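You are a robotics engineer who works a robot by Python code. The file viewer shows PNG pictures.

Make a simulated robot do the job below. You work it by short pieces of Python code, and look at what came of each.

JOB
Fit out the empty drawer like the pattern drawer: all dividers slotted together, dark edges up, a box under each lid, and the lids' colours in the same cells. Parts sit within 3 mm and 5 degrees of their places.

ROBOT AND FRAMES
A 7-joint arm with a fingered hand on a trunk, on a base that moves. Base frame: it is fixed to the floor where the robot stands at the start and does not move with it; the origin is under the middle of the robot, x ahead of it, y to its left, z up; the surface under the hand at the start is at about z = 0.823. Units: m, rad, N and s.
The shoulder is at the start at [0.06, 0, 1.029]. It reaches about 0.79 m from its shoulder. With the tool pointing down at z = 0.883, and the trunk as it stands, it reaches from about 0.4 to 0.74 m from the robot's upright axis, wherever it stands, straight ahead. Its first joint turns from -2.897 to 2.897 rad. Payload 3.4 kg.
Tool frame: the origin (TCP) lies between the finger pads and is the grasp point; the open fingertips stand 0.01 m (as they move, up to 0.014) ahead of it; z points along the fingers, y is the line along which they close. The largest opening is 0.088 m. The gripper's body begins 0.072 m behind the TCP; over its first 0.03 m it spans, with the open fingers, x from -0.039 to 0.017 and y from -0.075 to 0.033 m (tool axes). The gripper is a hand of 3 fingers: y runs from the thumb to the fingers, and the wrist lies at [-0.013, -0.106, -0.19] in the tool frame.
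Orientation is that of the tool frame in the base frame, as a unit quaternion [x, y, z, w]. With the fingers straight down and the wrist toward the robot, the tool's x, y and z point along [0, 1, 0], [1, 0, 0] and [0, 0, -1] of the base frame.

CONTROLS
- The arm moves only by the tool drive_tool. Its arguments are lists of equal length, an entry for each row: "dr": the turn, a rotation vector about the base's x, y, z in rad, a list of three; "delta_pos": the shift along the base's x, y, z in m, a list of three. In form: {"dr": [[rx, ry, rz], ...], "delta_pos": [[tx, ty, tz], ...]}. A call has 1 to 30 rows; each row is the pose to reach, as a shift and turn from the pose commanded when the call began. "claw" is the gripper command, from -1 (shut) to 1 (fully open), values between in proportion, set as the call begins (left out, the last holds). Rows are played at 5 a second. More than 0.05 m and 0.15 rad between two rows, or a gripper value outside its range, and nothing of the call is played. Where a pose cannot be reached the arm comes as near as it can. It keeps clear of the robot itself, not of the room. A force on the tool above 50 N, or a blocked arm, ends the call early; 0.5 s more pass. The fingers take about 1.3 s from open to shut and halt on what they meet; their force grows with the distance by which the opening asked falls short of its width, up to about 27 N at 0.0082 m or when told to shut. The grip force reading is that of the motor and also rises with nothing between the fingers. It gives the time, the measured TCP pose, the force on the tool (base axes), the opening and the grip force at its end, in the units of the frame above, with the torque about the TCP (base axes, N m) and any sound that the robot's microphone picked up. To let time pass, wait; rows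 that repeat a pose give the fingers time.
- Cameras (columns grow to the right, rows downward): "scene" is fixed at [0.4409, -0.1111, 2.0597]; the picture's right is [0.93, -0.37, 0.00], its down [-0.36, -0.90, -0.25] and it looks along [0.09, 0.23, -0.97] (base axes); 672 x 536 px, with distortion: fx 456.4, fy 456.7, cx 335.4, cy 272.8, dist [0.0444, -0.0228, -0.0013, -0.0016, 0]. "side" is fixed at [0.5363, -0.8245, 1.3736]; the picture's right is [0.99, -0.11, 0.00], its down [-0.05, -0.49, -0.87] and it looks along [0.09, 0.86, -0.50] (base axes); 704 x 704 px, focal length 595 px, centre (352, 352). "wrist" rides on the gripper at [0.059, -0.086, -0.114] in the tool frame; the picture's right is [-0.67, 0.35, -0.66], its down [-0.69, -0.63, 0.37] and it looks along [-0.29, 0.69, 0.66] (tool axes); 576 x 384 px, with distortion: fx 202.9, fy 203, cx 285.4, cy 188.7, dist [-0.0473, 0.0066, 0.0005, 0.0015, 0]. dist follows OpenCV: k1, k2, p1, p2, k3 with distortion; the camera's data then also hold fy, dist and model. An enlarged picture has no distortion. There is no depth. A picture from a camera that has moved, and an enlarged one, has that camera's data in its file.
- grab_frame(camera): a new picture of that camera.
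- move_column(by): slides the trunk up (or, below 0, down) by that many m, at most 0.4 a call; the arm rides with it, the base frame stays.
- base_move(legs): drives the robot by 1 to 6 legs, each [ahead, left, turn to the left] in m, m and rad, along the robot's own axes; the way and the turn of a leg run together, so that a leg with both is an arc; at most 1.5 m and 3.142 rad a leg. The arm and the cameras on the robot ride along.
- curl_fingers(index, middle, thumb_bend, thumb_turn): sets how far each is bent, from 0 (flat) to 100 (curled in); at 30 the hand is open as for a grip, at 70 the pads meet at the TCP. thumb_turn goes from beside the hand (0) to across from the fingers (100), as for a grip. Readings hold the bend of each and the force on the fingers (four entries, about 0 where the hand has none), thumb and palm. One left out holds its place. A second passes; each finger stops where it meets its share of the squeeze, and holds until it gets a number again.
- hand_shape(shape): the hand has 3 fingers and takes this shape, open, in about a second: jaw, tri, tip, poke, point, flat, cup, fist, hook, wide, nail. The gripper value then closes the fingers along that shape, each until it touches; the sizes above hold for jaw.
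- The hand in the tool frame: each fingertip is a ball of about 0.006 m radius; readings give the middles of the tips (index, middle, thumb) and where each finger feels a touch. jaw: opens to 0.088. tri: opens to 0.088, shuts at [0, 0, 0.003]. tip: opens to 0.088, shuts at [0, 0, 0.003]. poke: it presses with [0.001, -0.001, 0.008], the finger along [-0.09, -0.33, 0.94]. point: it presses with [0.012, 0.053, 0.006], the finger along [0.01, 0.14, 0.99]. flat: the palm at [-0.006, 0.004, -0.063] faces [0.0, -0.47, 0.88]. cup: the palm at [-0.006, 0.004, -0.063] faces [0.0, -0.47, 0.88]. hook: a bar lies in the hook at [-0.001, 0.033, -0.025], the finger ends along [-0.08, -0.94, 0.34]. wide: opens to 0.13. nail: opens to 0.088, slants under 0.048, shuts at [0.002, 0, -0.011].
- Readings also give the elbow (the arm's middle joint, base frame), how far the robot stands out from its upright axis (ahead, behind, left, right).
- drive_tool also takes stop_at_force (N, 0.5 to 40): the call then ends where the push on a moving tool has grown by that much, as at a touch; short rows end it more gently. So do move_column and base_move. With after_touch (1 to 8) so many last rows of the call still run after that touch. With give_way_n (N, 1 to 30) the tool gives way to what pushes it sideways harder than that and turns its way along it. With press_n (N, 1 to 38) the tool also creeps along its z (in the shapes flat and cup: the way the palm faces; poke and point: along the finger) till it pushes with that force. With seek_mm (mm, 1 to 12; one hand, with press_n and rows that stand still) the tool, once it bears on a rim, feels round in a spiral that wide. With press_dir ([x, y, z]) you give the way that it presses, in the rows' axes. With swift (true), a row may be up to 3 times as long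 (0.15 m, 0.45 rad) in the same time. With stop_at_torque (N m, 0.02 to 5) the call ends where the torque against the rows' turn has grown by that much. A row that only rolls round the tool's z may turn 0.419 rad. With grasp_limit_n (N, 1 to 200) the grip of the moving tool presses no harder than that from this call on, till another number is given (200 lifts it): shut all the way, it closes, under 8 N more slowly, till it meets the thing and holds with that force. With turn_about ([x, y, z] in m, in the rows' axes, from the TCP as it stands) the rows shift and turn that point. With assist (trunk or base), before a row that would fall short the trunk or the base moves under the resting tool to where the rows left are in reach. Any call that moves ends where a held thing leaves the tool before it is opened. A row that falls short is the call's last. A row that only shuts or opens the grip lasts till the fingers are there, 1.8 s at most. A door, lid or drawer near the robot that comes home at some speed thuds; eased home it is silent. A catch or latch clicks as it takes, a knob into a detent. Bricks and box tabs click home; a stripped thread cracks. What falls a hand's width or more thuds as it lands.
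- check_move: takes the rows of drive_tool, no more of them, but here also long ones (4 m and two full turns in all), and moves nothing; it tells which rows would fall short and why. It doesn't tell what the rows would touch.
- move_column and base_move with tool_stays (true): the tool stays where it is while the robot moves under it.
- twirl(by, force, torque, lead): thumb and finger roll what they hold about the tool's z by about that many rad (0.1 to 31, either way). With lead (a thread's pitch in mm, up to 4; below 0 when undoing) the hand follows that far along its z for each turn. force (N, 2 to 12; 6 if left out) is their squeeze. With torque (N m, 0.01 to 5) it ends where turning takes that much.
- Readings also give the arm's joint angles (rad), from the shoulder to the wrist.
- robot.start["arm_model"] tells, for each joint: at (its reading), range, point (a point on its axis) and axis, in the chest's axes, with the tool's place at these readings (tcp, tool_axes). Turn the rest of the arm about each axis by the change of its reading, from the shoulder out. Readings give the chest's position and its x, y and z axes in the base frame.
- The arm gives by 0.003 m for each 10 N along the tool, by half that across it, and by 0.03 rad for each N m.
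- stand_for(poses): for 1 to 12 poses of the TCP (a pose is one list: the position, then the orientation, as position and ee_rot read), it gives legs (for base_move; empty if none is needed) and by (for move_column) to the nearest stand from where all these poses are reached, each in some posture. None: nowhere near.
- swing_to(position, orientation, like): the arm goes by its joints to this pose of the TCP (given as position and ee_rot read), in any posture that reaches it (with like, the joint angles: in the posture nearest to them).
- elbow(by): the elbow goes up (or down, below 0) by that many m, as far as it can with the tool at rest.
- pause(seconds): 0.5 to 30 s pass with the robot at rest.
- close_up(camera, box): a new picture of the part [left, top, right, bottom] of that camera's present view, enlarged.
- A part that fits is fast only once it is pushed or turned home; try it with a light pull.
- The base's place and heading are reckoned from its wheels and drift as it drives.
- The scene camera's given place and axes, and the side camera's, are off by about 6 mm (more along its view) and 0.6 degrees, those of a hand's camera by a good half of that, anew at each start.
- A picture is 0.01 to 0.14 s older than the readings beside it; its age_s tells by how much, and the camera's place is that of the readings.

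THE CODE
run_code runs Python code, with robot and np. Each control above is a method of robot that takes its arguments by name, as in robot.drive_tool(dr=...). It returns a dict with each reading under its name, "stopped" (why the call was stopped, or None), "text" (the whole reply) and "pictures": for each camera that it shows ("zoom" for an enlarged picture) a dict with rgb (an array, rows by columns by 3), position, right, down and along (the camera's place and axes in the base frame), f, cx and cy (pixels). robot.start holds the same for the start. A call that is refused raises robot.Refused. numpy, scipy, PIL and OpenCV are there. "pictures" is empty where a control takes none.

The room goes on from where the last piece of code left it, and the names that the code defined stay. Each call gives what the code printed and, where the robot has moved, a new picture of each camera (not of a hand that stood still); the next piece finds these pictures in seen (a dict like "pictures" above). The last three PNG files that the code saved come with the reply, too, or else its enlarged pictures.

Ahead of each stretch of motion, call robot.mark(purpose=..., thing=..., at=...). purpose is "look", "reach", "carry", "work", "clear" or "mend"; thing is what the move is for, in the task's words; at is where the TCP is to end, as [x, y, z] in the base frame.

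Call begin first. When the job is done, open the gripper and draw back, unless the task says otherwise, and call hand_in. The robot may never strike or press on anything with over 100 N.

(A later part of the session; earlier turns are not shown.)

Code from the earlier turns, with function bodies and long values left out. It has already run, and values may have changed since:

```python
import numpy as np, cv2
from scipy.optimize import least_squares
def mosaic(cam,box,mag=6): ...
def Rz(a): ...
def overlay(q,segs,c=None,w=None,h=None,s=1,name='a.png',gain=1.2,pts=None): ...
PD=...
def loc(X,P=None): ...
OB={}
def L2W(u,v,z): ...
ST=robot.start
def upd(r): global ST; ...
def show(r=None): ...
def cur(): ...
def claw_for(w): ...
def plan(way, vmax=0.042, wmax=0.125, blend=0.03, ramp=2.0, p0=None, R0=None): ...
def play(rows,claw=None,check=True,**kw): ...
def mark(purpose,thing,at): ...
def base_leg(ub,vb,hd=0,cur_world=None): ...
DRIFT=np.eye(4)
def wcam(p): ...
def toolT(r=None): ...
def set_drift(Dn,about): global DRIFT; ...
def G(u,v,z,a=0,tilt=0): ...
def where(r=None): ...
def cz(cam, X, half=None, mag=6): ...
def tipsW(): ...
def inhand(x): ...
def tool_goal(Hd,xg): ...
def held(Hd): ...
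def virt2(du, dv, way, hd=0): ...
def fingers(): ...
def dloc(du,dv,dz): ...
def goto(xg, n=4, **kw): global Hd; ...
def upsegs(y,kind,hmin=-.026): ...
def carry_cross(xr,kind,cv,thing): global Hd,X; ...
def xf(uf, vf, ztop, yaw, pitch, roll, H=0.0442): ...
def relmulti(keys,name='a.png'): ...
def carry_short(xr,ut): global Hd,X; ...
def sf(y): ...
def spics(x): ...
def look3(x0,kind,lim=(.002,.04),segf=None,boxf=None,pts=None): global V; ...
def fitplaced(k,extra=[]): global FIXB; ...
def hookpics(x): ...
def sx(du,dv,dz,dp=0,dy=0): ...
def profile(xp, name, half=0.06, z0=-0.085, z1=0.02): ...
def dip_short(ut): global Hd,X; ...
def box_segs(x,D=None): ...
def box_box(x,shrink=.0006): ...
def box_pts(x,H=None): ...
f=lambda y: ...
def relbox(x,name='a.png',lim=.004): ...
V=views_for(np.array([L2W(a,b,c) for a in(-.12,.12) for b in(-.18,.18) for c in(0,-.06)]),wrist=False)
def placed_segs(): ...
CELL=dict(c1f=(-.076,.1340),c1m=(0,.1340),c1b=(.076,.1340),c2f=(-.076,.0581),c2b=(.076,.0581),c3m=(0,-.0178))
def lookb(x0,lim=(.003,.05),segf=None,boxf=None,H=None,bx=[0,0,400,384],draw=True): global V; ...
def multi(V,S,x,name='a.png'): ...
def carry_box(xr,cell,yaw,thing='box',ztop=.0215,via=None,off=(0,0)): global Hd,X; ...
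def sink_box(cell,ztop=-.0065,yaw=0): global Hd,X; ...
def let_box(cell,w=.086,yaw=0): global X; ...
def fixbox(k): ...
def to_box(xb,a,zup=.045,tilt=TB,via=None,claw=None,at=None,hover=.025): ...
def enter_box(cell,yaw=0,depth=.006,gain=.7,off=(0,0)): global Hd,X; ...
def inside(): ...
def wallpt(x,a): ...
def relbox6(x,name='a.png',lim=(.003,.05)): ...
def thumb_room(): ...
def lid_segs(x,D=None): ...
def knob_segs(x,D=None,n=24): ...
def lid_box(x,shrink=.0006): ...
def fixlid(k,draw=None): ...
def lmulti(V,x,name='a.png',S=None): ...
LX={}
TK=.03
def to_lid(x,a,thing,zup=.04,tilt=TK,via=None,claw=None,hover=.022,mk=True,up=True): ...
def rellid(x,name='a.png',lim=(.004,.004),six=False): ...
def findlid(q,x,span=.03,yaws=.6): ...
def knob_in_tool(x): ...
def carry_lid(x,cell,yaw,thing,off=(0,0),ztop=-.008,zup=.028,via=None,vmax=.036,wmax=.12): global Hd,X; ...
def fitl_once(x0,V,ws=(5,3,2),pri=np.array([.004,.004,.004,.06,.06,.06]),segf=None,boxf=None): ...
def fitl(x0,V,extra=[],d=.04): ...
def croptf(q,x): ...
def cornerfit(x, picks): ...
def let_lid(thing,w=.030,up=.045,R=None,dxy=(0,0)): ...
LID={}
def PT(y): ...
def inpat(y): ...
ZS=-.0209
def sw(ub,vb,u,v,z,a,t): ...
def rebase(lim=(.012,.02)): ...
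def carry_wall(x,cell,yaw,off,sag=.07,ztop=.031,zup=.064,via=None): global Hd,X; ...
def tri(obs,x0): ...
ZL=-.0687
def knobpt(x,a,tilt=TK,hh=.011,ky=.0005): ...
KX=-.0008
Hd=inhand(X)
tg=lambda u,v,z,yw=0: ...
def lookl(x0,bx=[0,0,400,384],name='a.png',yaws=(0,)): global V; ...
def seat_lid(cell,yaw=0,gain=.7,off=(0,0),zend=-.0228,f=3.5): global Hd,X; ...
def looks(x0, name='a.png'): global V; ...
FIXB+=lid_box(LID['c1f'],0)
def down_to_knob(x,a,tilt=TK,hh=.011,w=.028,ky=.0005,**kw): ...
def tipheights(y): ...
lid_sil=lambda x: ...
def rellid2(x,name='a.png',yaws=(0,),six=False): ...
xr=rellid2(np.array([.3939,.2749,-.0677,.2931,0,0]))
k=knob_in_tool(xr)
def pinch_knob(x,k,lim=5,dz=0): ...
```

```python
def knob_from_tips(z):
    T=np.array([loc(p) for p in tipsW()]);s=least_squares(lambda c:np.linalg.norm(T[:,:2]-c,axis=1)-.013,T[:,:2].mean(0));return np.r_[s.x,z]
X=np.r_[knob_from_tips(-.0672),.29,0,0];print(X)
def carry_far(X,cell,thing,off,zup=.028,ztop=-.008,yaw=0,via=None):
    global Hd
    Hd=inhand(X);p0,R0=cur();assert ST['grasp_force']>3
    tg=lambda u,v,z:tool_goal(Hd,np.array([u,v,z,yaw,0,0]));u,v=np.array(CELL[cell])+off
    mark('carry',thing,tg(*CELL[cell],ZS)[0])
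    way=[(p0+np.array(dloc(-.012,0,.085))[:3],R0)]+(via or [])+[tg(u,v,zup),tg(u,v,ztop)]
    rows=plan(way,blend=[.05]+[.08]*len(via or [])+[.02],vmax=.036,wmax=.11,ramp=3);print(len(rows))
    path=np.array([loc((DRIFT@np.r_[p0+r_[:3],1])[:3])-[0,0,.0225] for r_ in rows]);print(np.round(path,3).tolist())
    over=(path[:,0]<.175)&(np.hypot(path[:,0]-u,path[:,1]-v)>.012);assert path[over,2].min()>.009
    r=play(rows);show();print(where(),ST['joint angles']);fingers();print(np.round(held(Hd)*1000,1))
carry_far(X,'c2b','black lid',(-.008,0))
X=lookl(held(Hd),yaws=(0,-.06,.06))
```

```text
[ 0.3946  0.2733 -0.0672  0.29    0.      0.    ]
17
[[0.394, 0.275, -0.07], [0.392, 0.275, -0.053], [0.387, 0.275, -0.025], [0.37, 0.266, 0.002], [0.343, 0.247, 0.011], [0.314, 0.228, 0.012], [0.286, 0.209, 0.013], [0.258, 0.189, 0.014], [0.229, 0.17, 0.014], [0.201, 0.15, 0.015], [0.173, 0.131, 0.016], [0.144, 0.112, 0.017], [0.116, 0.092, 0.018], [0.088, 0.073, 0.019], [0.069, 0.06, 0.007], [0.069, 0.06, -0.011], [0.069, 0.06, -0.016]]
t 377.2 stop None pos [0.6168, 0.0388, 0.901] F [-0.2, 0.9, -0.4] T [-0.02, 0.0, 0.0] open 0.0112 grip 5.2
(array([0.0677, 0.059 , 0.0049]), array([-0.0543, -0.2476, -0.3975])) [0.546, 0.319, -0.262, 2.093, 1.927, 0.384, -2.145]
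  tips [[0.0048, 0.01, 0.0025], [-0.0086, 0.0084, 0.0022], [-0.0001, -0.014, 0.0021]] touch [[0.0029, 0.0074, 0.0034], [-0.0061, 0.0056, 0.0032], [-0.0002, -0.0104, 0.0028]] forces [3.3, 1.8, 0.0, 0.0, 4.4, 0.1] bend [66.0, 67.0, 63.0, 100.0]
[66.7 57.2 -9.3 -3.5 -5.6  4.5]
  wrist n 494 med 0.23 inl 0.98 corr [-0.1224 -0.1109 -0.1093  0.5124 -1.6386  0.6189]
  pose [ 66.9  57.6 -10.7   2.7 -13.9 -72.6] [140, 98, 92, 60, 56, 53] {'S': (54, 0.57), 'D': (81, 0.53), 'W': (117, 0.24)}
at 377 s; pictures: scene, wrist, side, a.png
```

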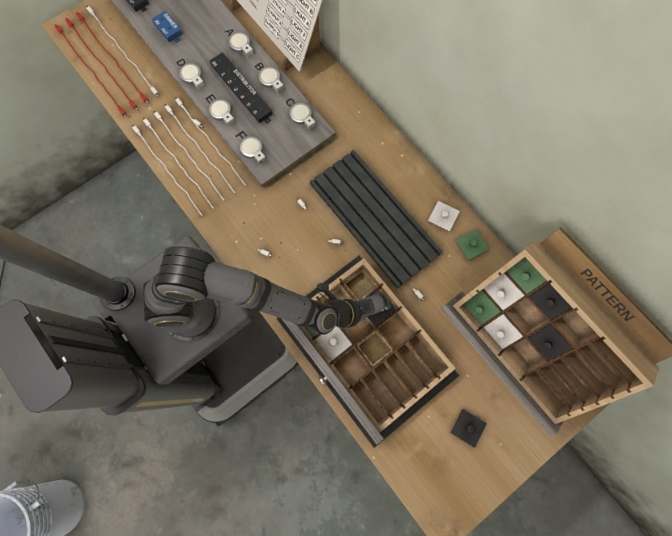

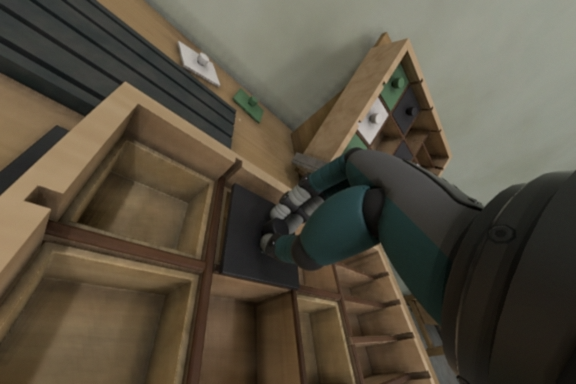

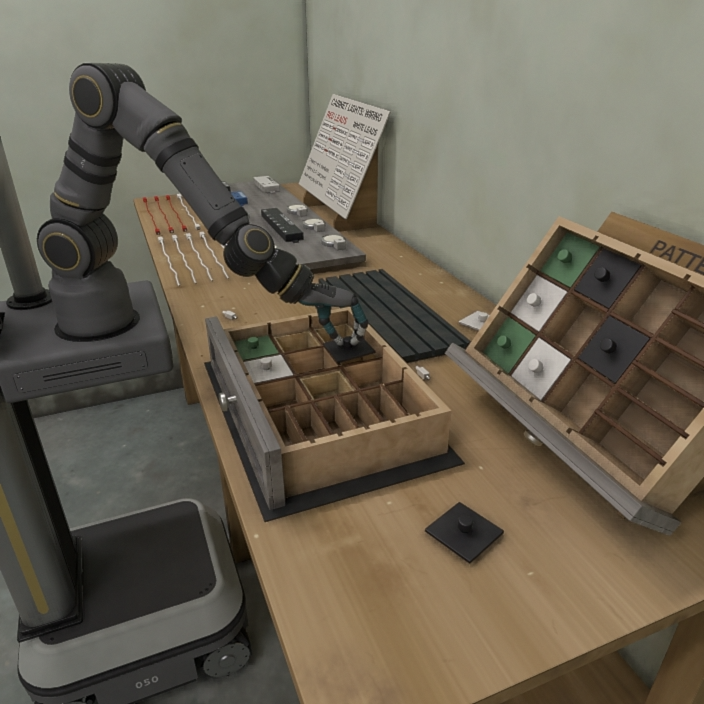

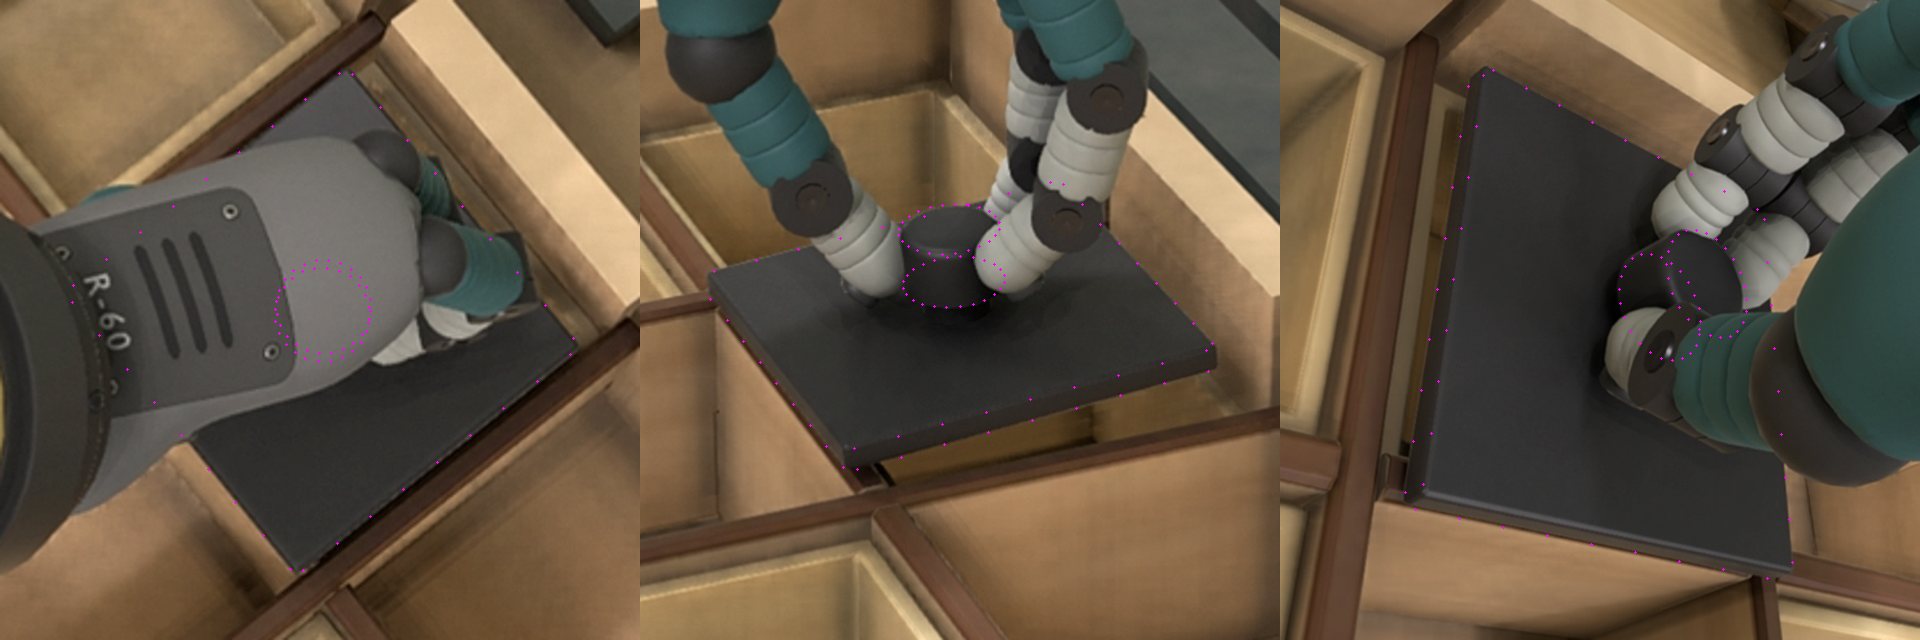

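```python
r=goto([.0748,.0577,-.0122,0,-.003,-.008],n=5,stop_at_force=3);fingers();print(np.round(held(Hd)*1000,1))
X=lookl(held(Hd),yaws=(0,-.03,.03))
```

```text
t 378.7 stop None pos [0.6256, 0.0433, 0.8997] F [-0.1, -0.4, 0.1] T [0.0, 0.01, -0.01] open 0.0112 grip 4.3
  tips [[0.0048, 0.01, 0.0025], [-0.0086, 0.0084, 0.0022], [-0.0001, -0.014, 0.0021]] touch [[0.0028, 0.0065, 0.0031], [-0.0071, 0.0058, 0.0031], [0.0002, -0.0098, 0.0029]] forces [3.3, 1.8, 0.0, 0.0, 4.4, 0.0] bend [66.0, 67.0, 63.0, 100.0]
[ 75.6  59.6 -11.9   4.5  -3.5  -9.6]
  wrist n 382 med 0.19 inl 0.97 corr [ 0.0219 -0.1181  0.0705  0.541   0.213   0.4494]
  pose [ 75.8  59.6 -12.6  -1.2  -3.6 -18.4] [116, 115, 114, 109, 109, 104] {'S': (31, 0.81), 'D': (92, 0.38), 'W': (86, 0.21)}
at 379 s; pictures: scene, wrist, side, a.png
```

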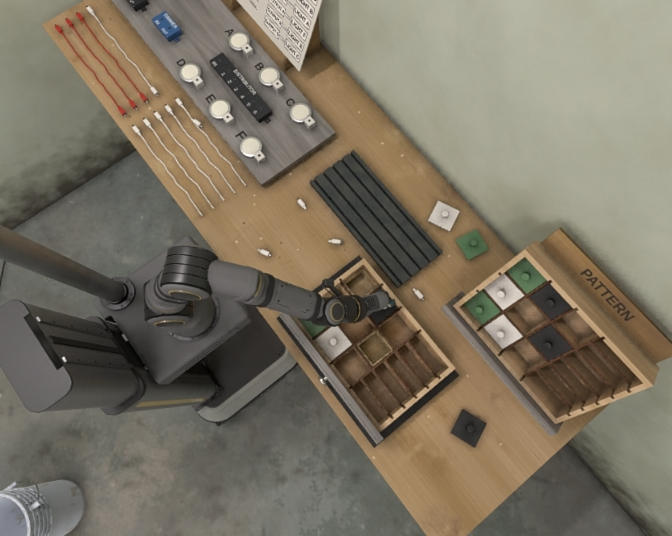

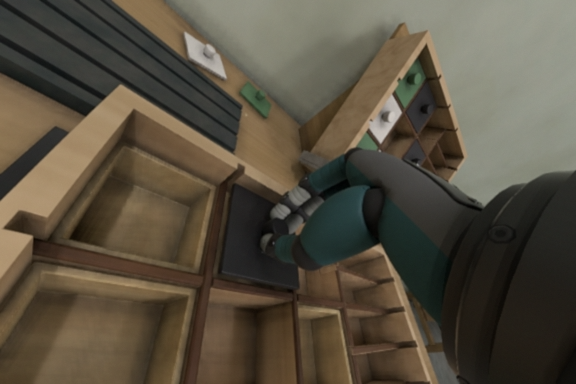

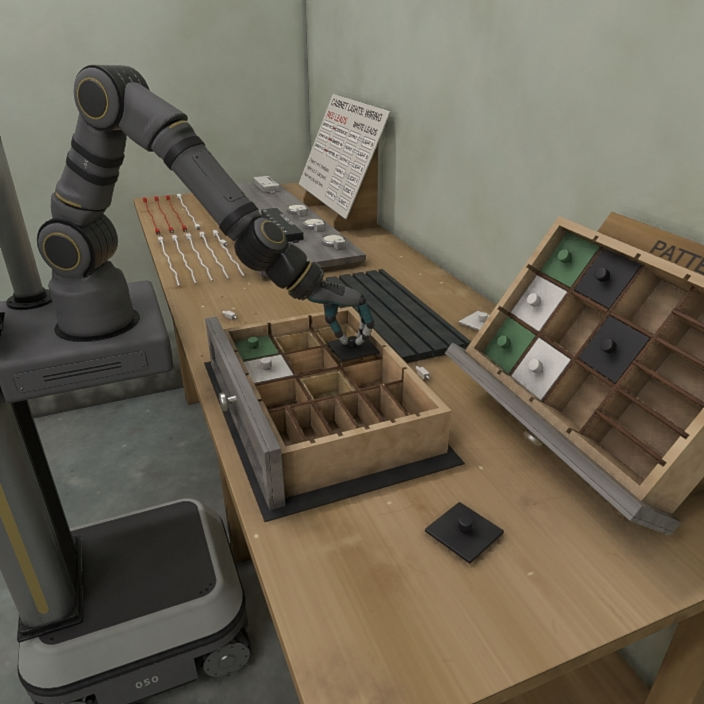

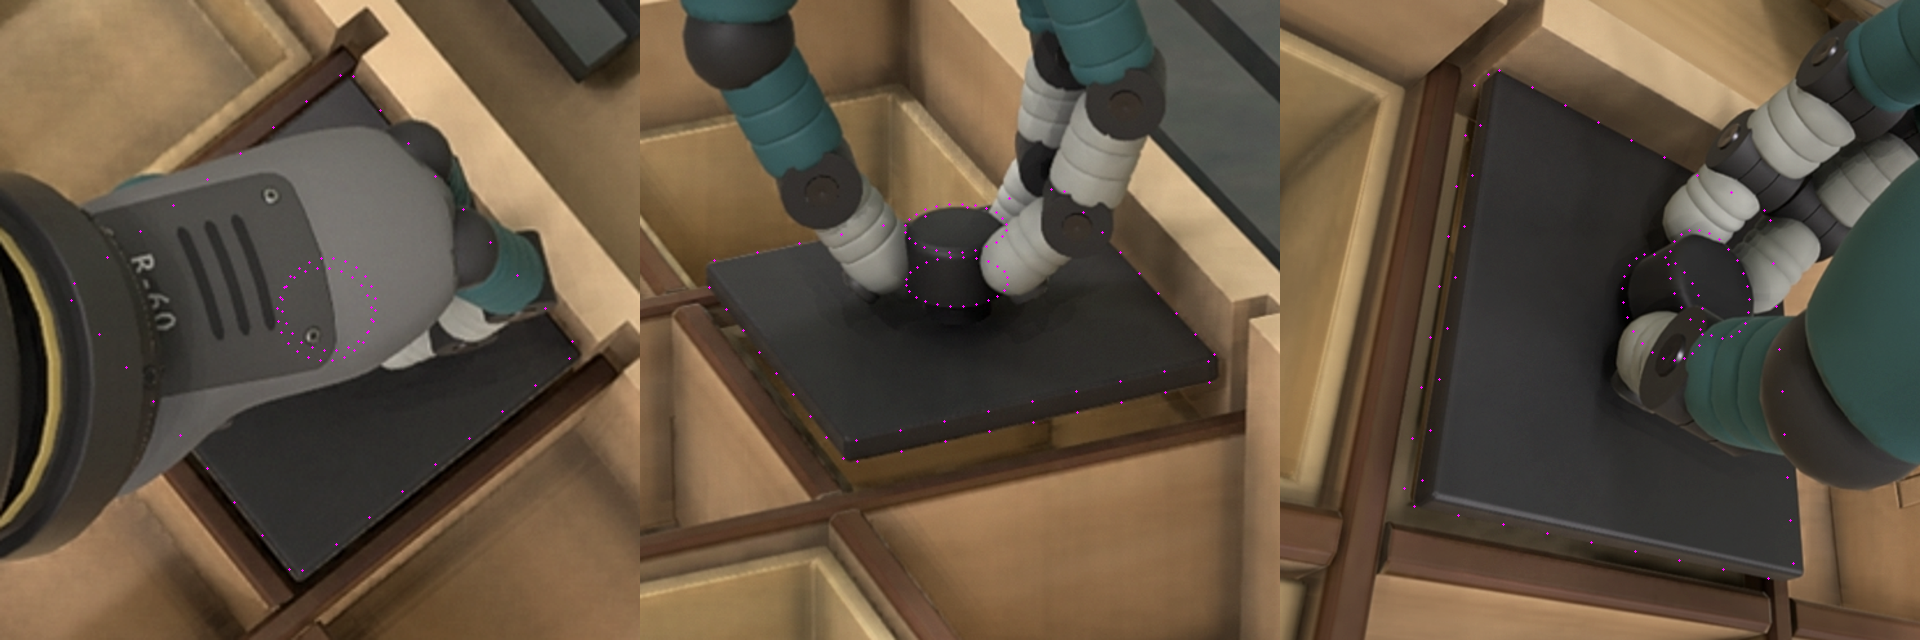

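```python
y=cornerfit(X,[(581,352,0),(298,574,0),(707,266,0),(846,440,0),(848,462,-.0045),(1217,358,0),(1217,381,-.0045),(1499,70,0),(1433,494,0),(1414,501,-.0045),(1802,566,0)]);print(np.round(y*1000,1))
y2,sc,inf=fitl_once(y,V,ws=(2.5,2),segf=lid_sil);print(np.round(y2*1000,1),sc,inf)
X=(y+y2)/2
assert np.abs(y-y2)[:3].max()<.001
seat_lid('c2b')
X=looks(held(Hd))
```

```text
corner res px [ 0.  1.  2.  2.  1. -5.  2. -1.  0.  0.  2.  0.  2.  0. -1. -3. -1.  0. -2.  2.  1.  8.]
[ 75.7  58.5 -12.   -3.7  -6.6 -12.7]
[ 75.5  58.1 -12.1  -3.9 -15.1 -14.7] 113.30246560721147 {'S': (46, 0.46), 'D': (65, 0.35), 'W': (83, 0.17)}
t 380.6 stop None pos [0.6252, 0.0426, 0.8903] F [-0.2, 0.4, 2.4] T [0.02, 0.03, -0.04] open 0.0108 grip 5.1
  tips [[0.0053, 0.0106, 0.003], [-0.0086, 0.0105, 0.0038], [-0.0001, -0.014, 0.0021]] touch [[0.0023, 0.0073, 0.0026], [-0.0079, 0.0072, 0.003], [-0.0004, -0.0086, 0.0029]] forces [4.0, 1.6, 0.0, 0.1, 5.1, 0.1] bend [66.0, 66.0, 63.0, 100.0]
  predicted [ 74.9  57.9 -21.4  -3.4  -1.8  -4.9]
  pose [ 75.2  57.  -20.6   9.5  14.2   8. ] [(43, np.float64(-20.6)), (42, np.float64(-20.5)), (40, np.float64(-22.5))] {'S': (17, 0.56), 'D': (45, 0.1)}
at 381 s; pictures: scene, wrist, side, a.png
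```

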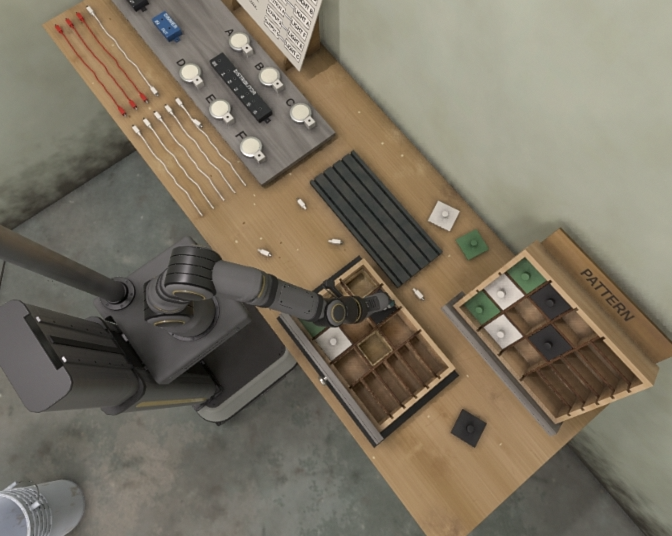

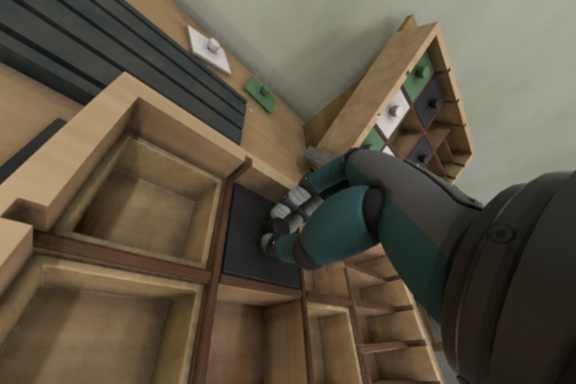

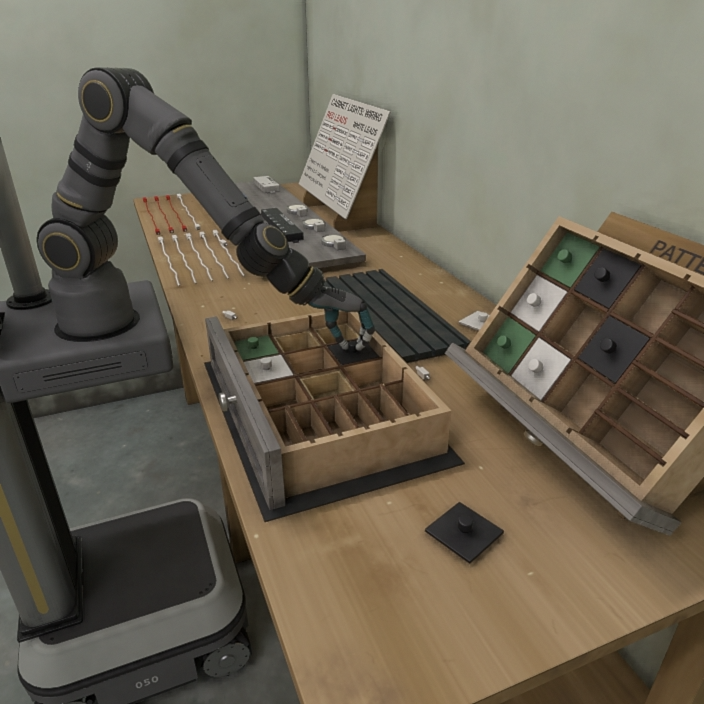

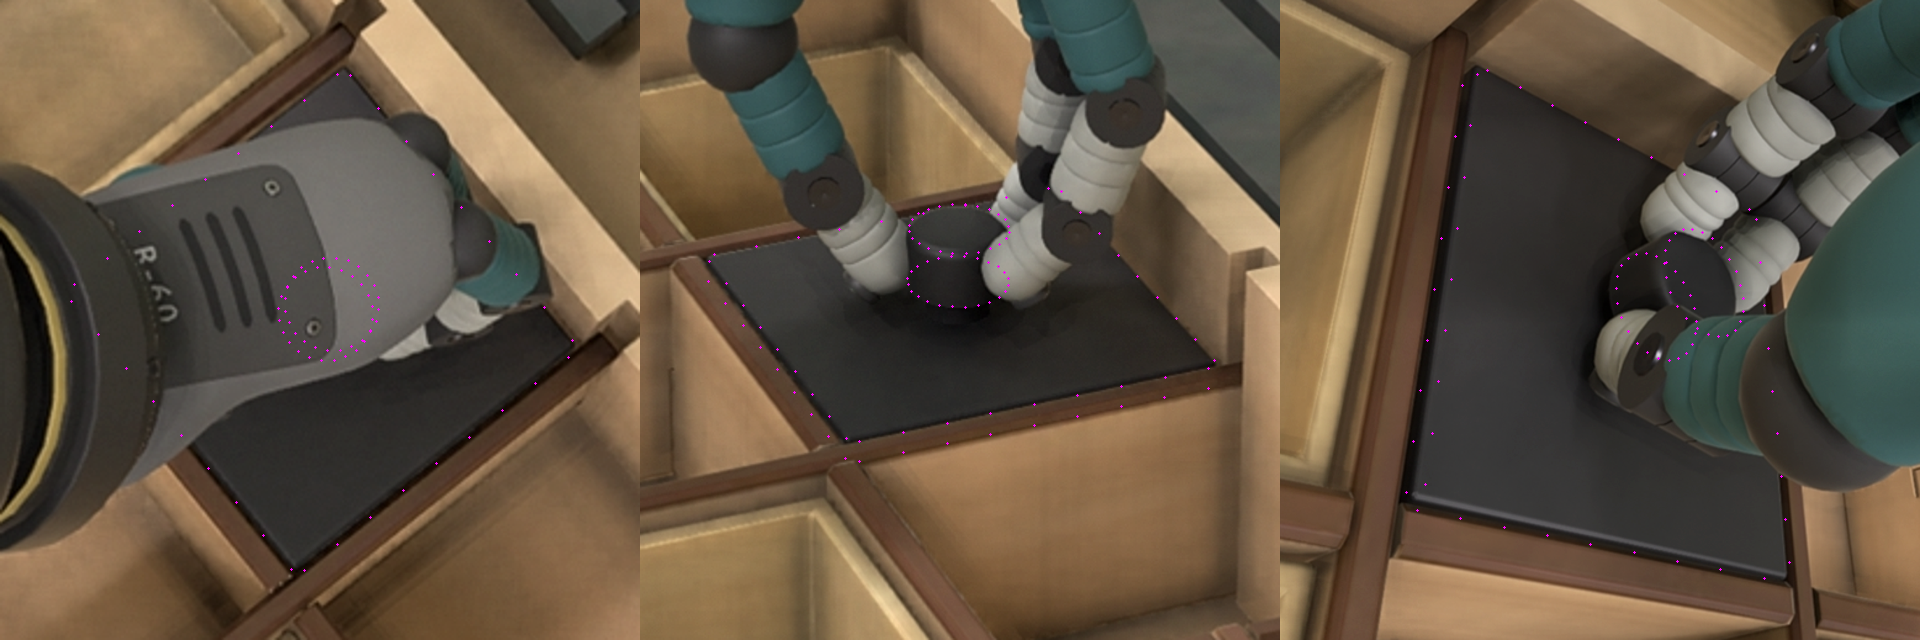

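```python
let_lid('black lid',w=.024,up=.045)
LID['c2b']=looks(np.r_[.0752,.0576,ZS,0,0,0])
qd=cz('side',L2W(-.19,.22,-.06),half=60,mag=5);qs=cz('scene',L2W(-.19,.3,-.05),half=60,mag=5)
ub=-.379
sg=[(L2W(-.18,-.1,-.0759),L2W(-.18,.7,-.0759))]+[(L2W(ub+.186,.35+i*.13,-.012),L2W(ub+.186,.35+i*.13,-.10)) for i in(1,-1)]+[(L2W(ub+.186,.22,z),L2W(ub+.186,.48,z)) for z in(-.012,-.10)]
overlay(qd,sg,s=1.4,name='b.png');overlay(qs,sg,s=1.4,name='c.png')
```

```text
t 382.5 stop None pos [0.6248, 0.0418, 0.9344] F [0.0, -0.5, 0.5] T [-0.02, -0.01, 0.01] open 0.022 grip 0.0
(array([0.0762, 0.0596, 0.0383]), array([-0.0493, -0.173 , -0.3952]))
  pose [ 74.4  56.  -18.8  10.7  22.5   7.4] [(83, np.float64(-18.8)), (50, np.float64(-20.7)), (50, np.float64(-20.6))] {'S': (24, 0.51), 'D': (75, 0.06)}
at 383 s; pictures: scene, wrist, side, a.png, b.png, c.png
```

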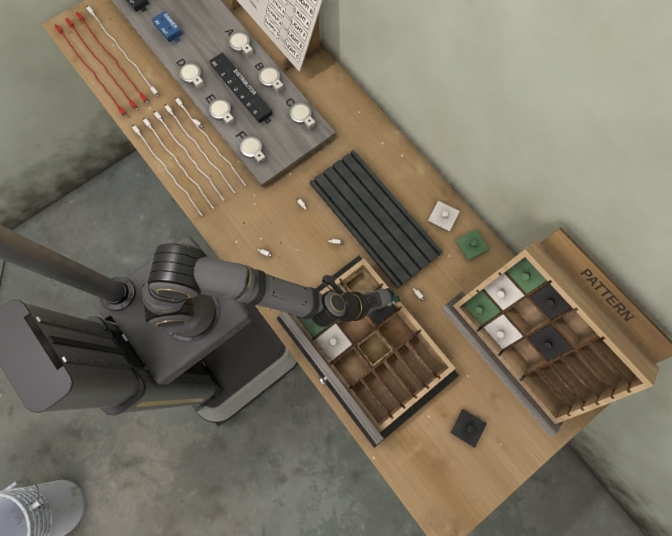

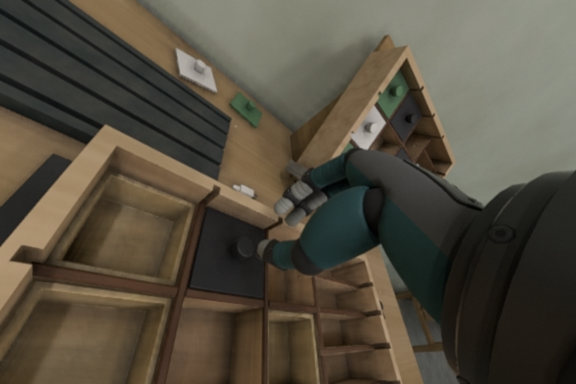

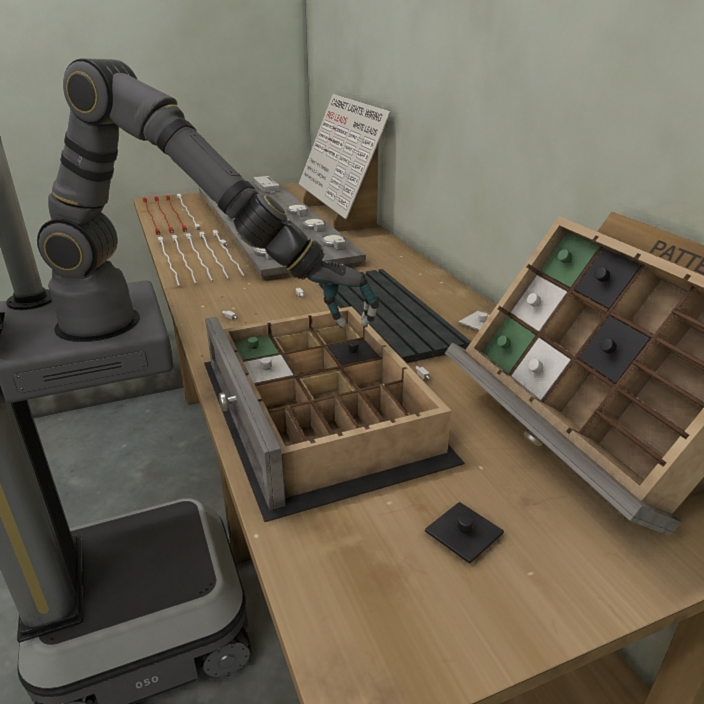

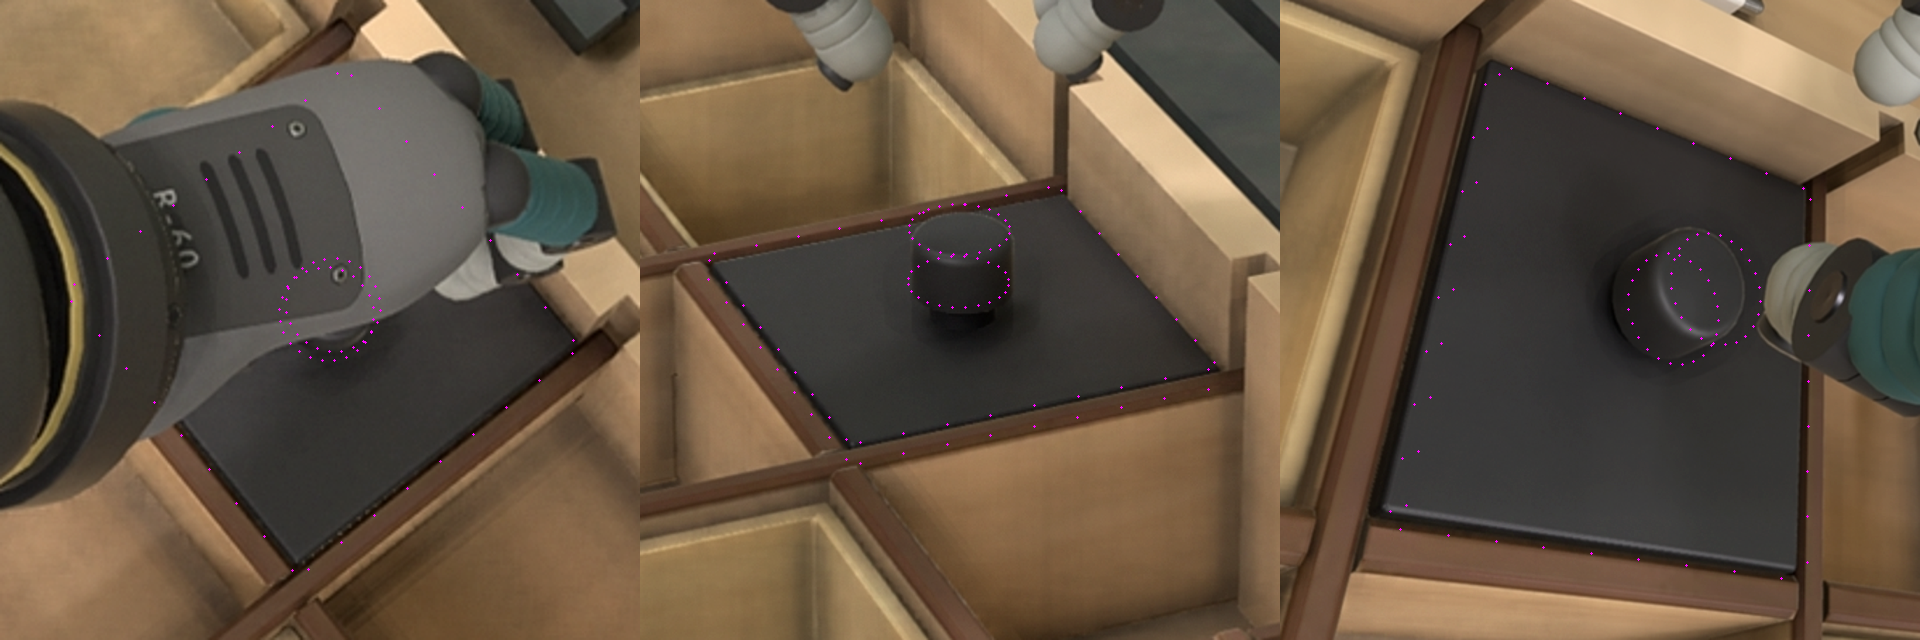

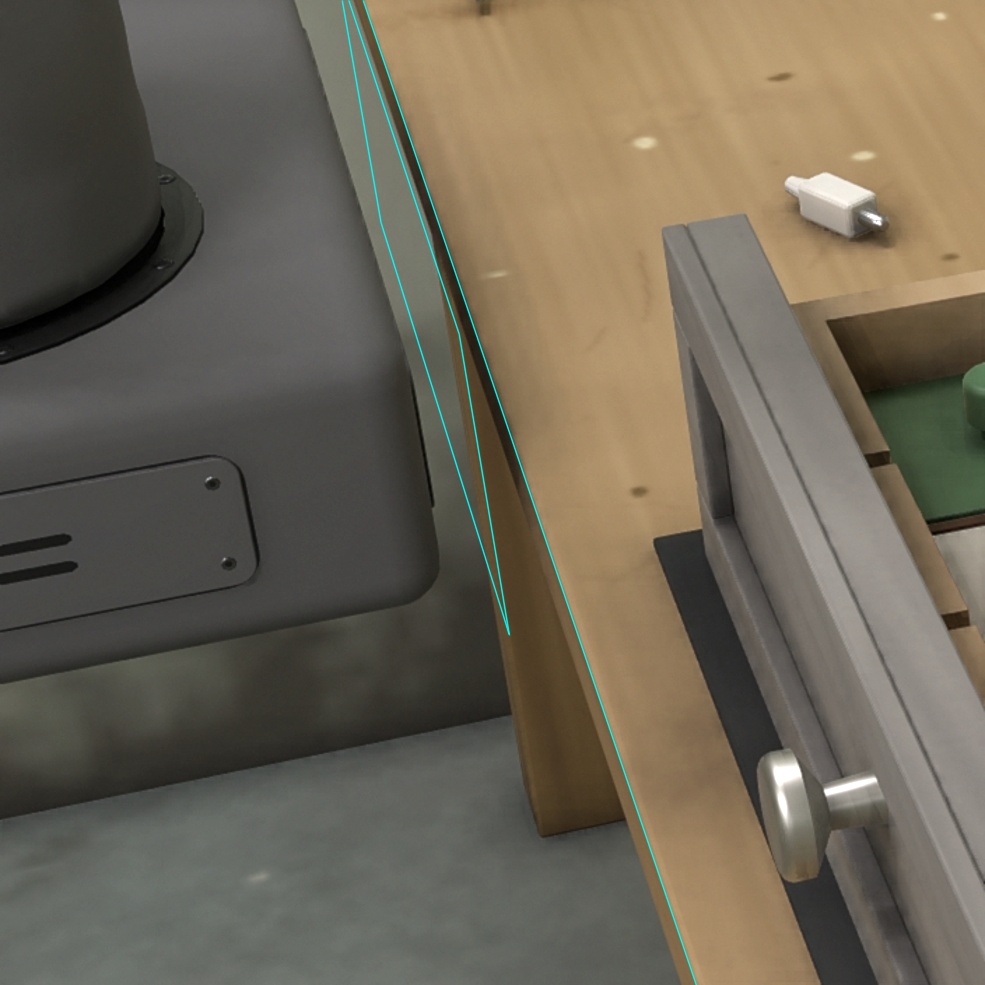

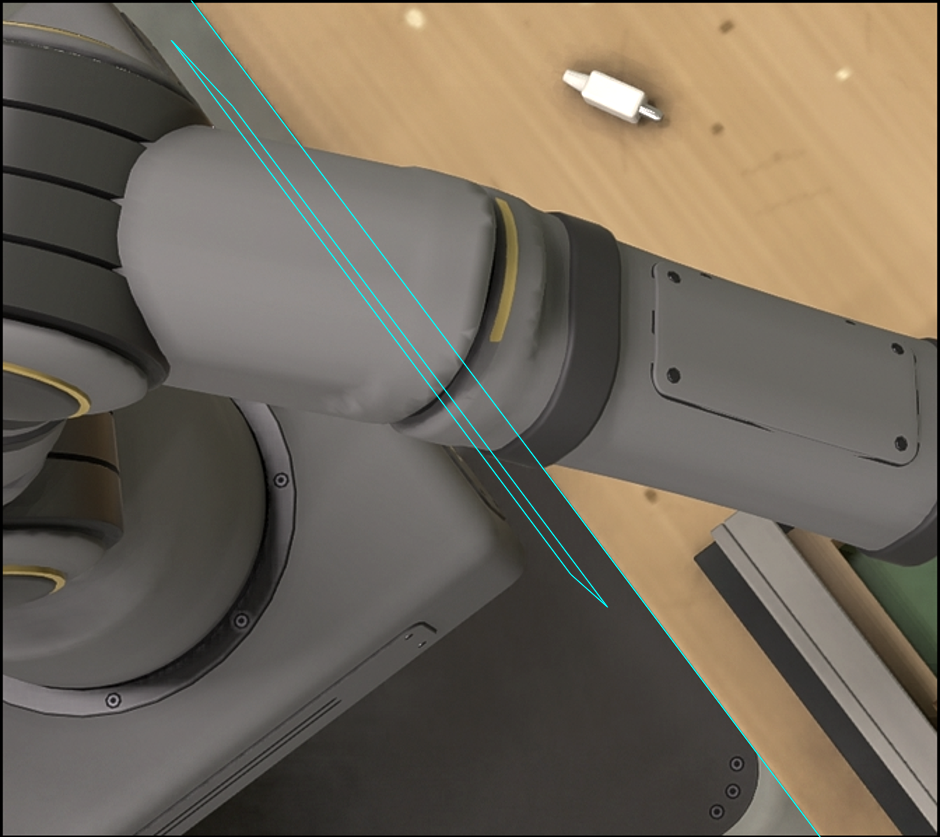

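```python
LID['c2b']=np.r_[.0752,.0576,ZS,0,0,0];FIXB+=lid_box(LID['c2b'],0)
xl=LX['k2'].copy();xl[2]=ZL
mark('reach','black lid',G(*knobpt(xl,-.4))[0])
leg=base_leg(-.379,.066);print(leg)
r=upd(robot.base_move(legs=[leg]));show();print(ST['robot x, y, heading'],loc(np.r_[ST['robot x, y, heading'][:2],0.9]),where())
Dn=rebase()
```

```text
[0.0020835113705466512, -0.285584242533879, 0.002349580619161129]
t 384.5 stop None pos [0.7088, -0.2251, 0.9346] F [0.0, 0.2, -0.2] T [-0.07, -0.01, 0.02] open 0.022 grip 0.0
[0.187, -0.075, 0.292] [-0.3782  0.0685 -0.0004] (array([ 0.0816, -0.2201,  0.0385]), array([-0.0481, -0.1746, -0.3924]))
  wrist n 591 med 0.14 inl 0.9 corr [ 0.1169  0.0147 -0.3203 -0.5144 -1.1002 -0.7602]
  TCP shift mm [-0.92 -3.8  -1.79] rot [-0.11 -4.73  0.41]
at 385 s; pictures: scene, wrist, side, a.png
```

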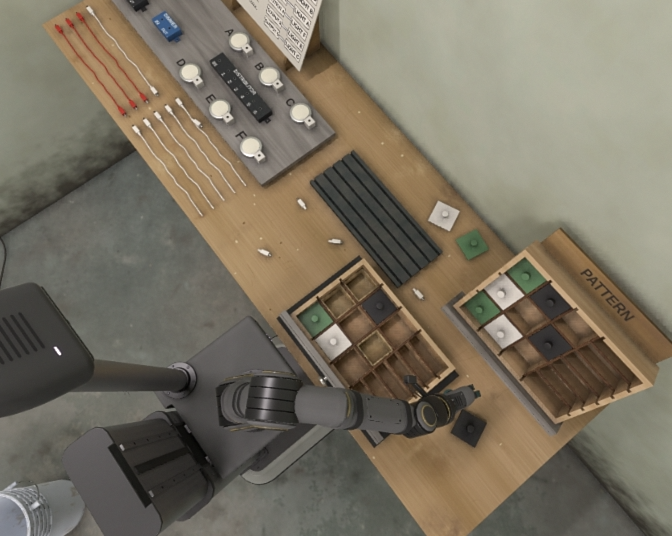

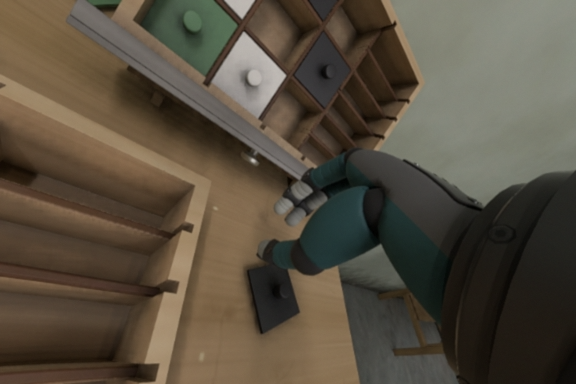

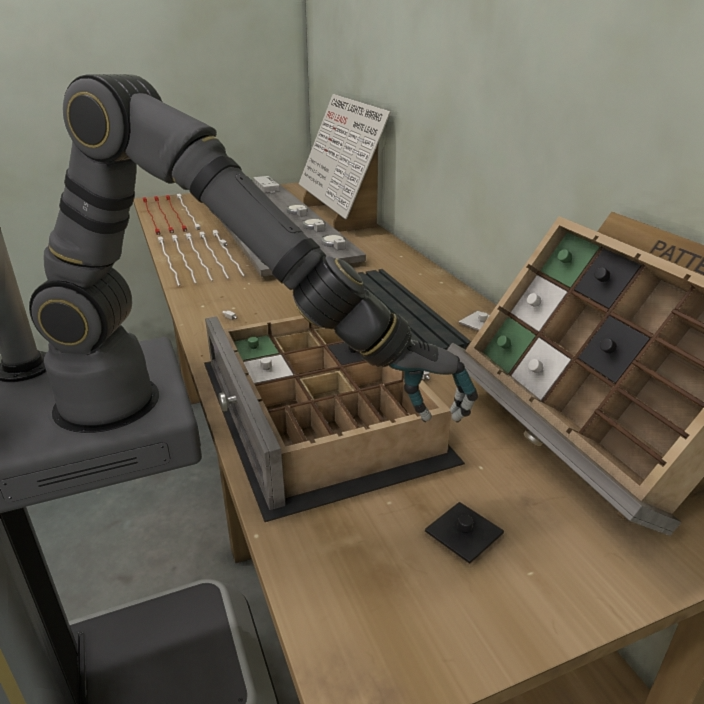

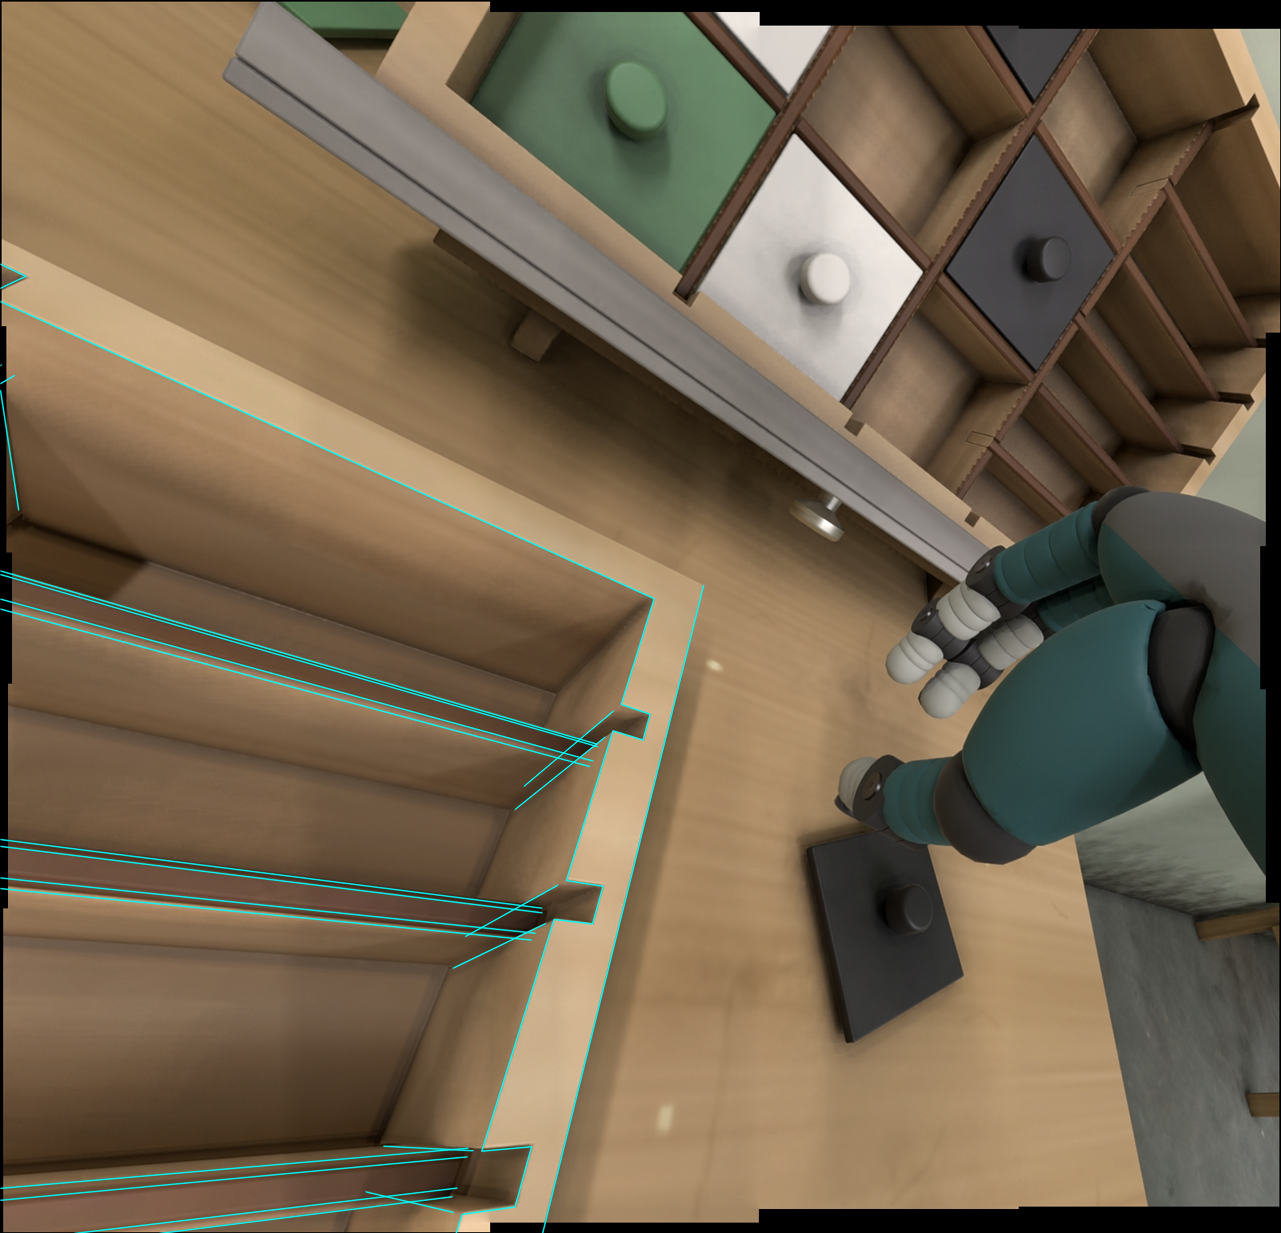

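```python
set_drift(Dn,cur()[0]);print(where())
LX['w1']=np.array([.3973,.1499,ZL,.408,0,0]);LX['g1']=np.r_[OB['g1'][:2],ZL,OB['g1'][3],0,0]
a=-.4
print('k2',virt2(0,0,[G(*knobpt(xl,a),a,TK),G(.065,-.32,.04,a,TK),G(0,-.018,.04,.8,TK),G(0,-.018,-.008,.8,TK)])[:200])
for t_ in(.25,.27,.29):
    print(t_,'g1',virt2(0,0,[G(.2,0,.04,0,.2),G(*knobpt(LX['g1']+[.001,0,.02,0,0,0],-.06,t_),-.06,t_),G(*knobpt(LX['g1']+[.001,0,0,0,0,0],-.06,t_),-.06,t_)])[:110])
    print(t_,'w1',virt2(0,0,[G(.2,0,.04,0,.2),G(*knobpt(LX['w1']+[.001,0,.02,0,0,0],.1,t_),.1,t_),G(*knobpt(LX['w1']+[.001,0,0,0,0,0],.1,t_),.1,t_)])[:110])
print('c1b',virt2(0,0,[G(.3,.05,.04,0,.27),G(.068,.126,.045,.13,.27),G(.068,.126,.005,.13,.27),G(.076,.134,-.007,.13,.27)])[:200])
print('c1m',virt2(0,0,[G(.3,.1,.04,.1,.27),G(0,.126,.045,1.26,.27),G(0,.134,-.007,1.26,.27)])[:200])
```

```text
(array([ 0.0807, -0.2239,  0.0367]), array([-0.0481, -0.1746, -0.392 ]))
k2 every row is in reach

0.25 g1 every row is in reach

0.25 w1 every row is in reach

0.27 g1 every row is in reach

0.27 w1 every row is in reach

0.29 g1 every row is in reach

0.29 w1 every row is in reach

c1b every row is in reach

c1m every row is in reach
at 385 s; pictures: scene, wrist, side
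```

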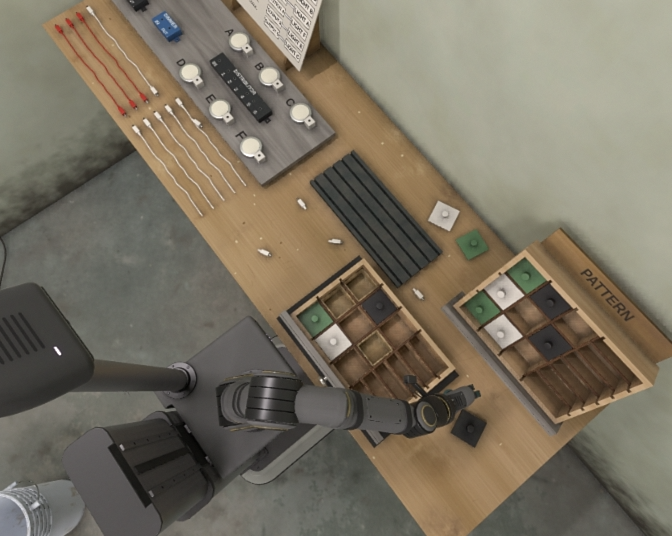

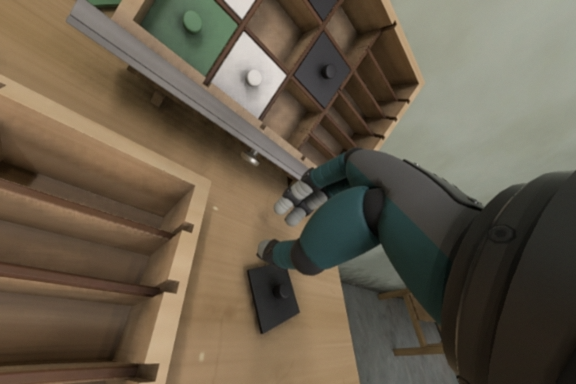

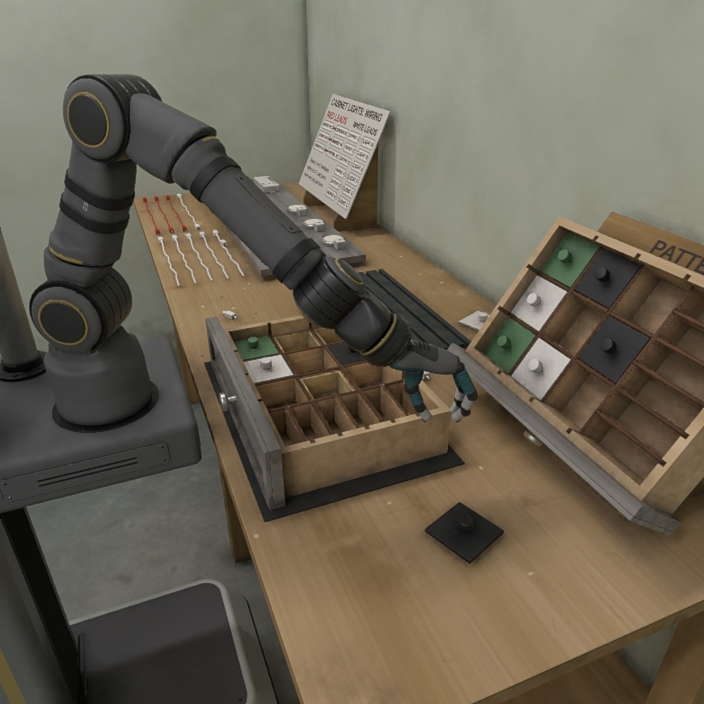

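```python
a=-.3;t=knobpt(xl,a);mark('reach','black lid',G(*t)[0])
rows=plan([G(t[0]+.002,t[1]+.012,.015,a,TK),G(t[0],t[1],t[2]+.022,a,TK)],blend=.03,vmax=.032,wmax=.1,ramp=2.5);print(len(rows))
r=play(rows,claw=claw_for(.034));show();print(where(),ST['joint angles'])
xr=rellid(xl,lim=(.005,.01));knob_in_tool(xr)
```

```text
7
t 386.5 stop None pos [0.7201, -0.3221, 0.8651] F [-0.4, -0.1, 0.6] T [0.02, -0.01, 0.0] open 0.0319 grip 0.1
(array([ 0.0643, -0.3202, -0.0328]), array([-0.0016, -0.0313, -0.3048])) [0.682, 0.688, -0.34, 1.562, 1.143, 0.625, -1.452]
   {'W': (112, 0.12, 0.95)}
  pose [  66.3 -320.4  -70.7  367.6    0.     0. ]  seen - known mm [ 1.86  0.14 -2.03  1.84  0.    0.  ]
  knob in tool [ 0.3  1.2 27. ]
at 387 s; pictures: scene, wrist, side, a.png
```

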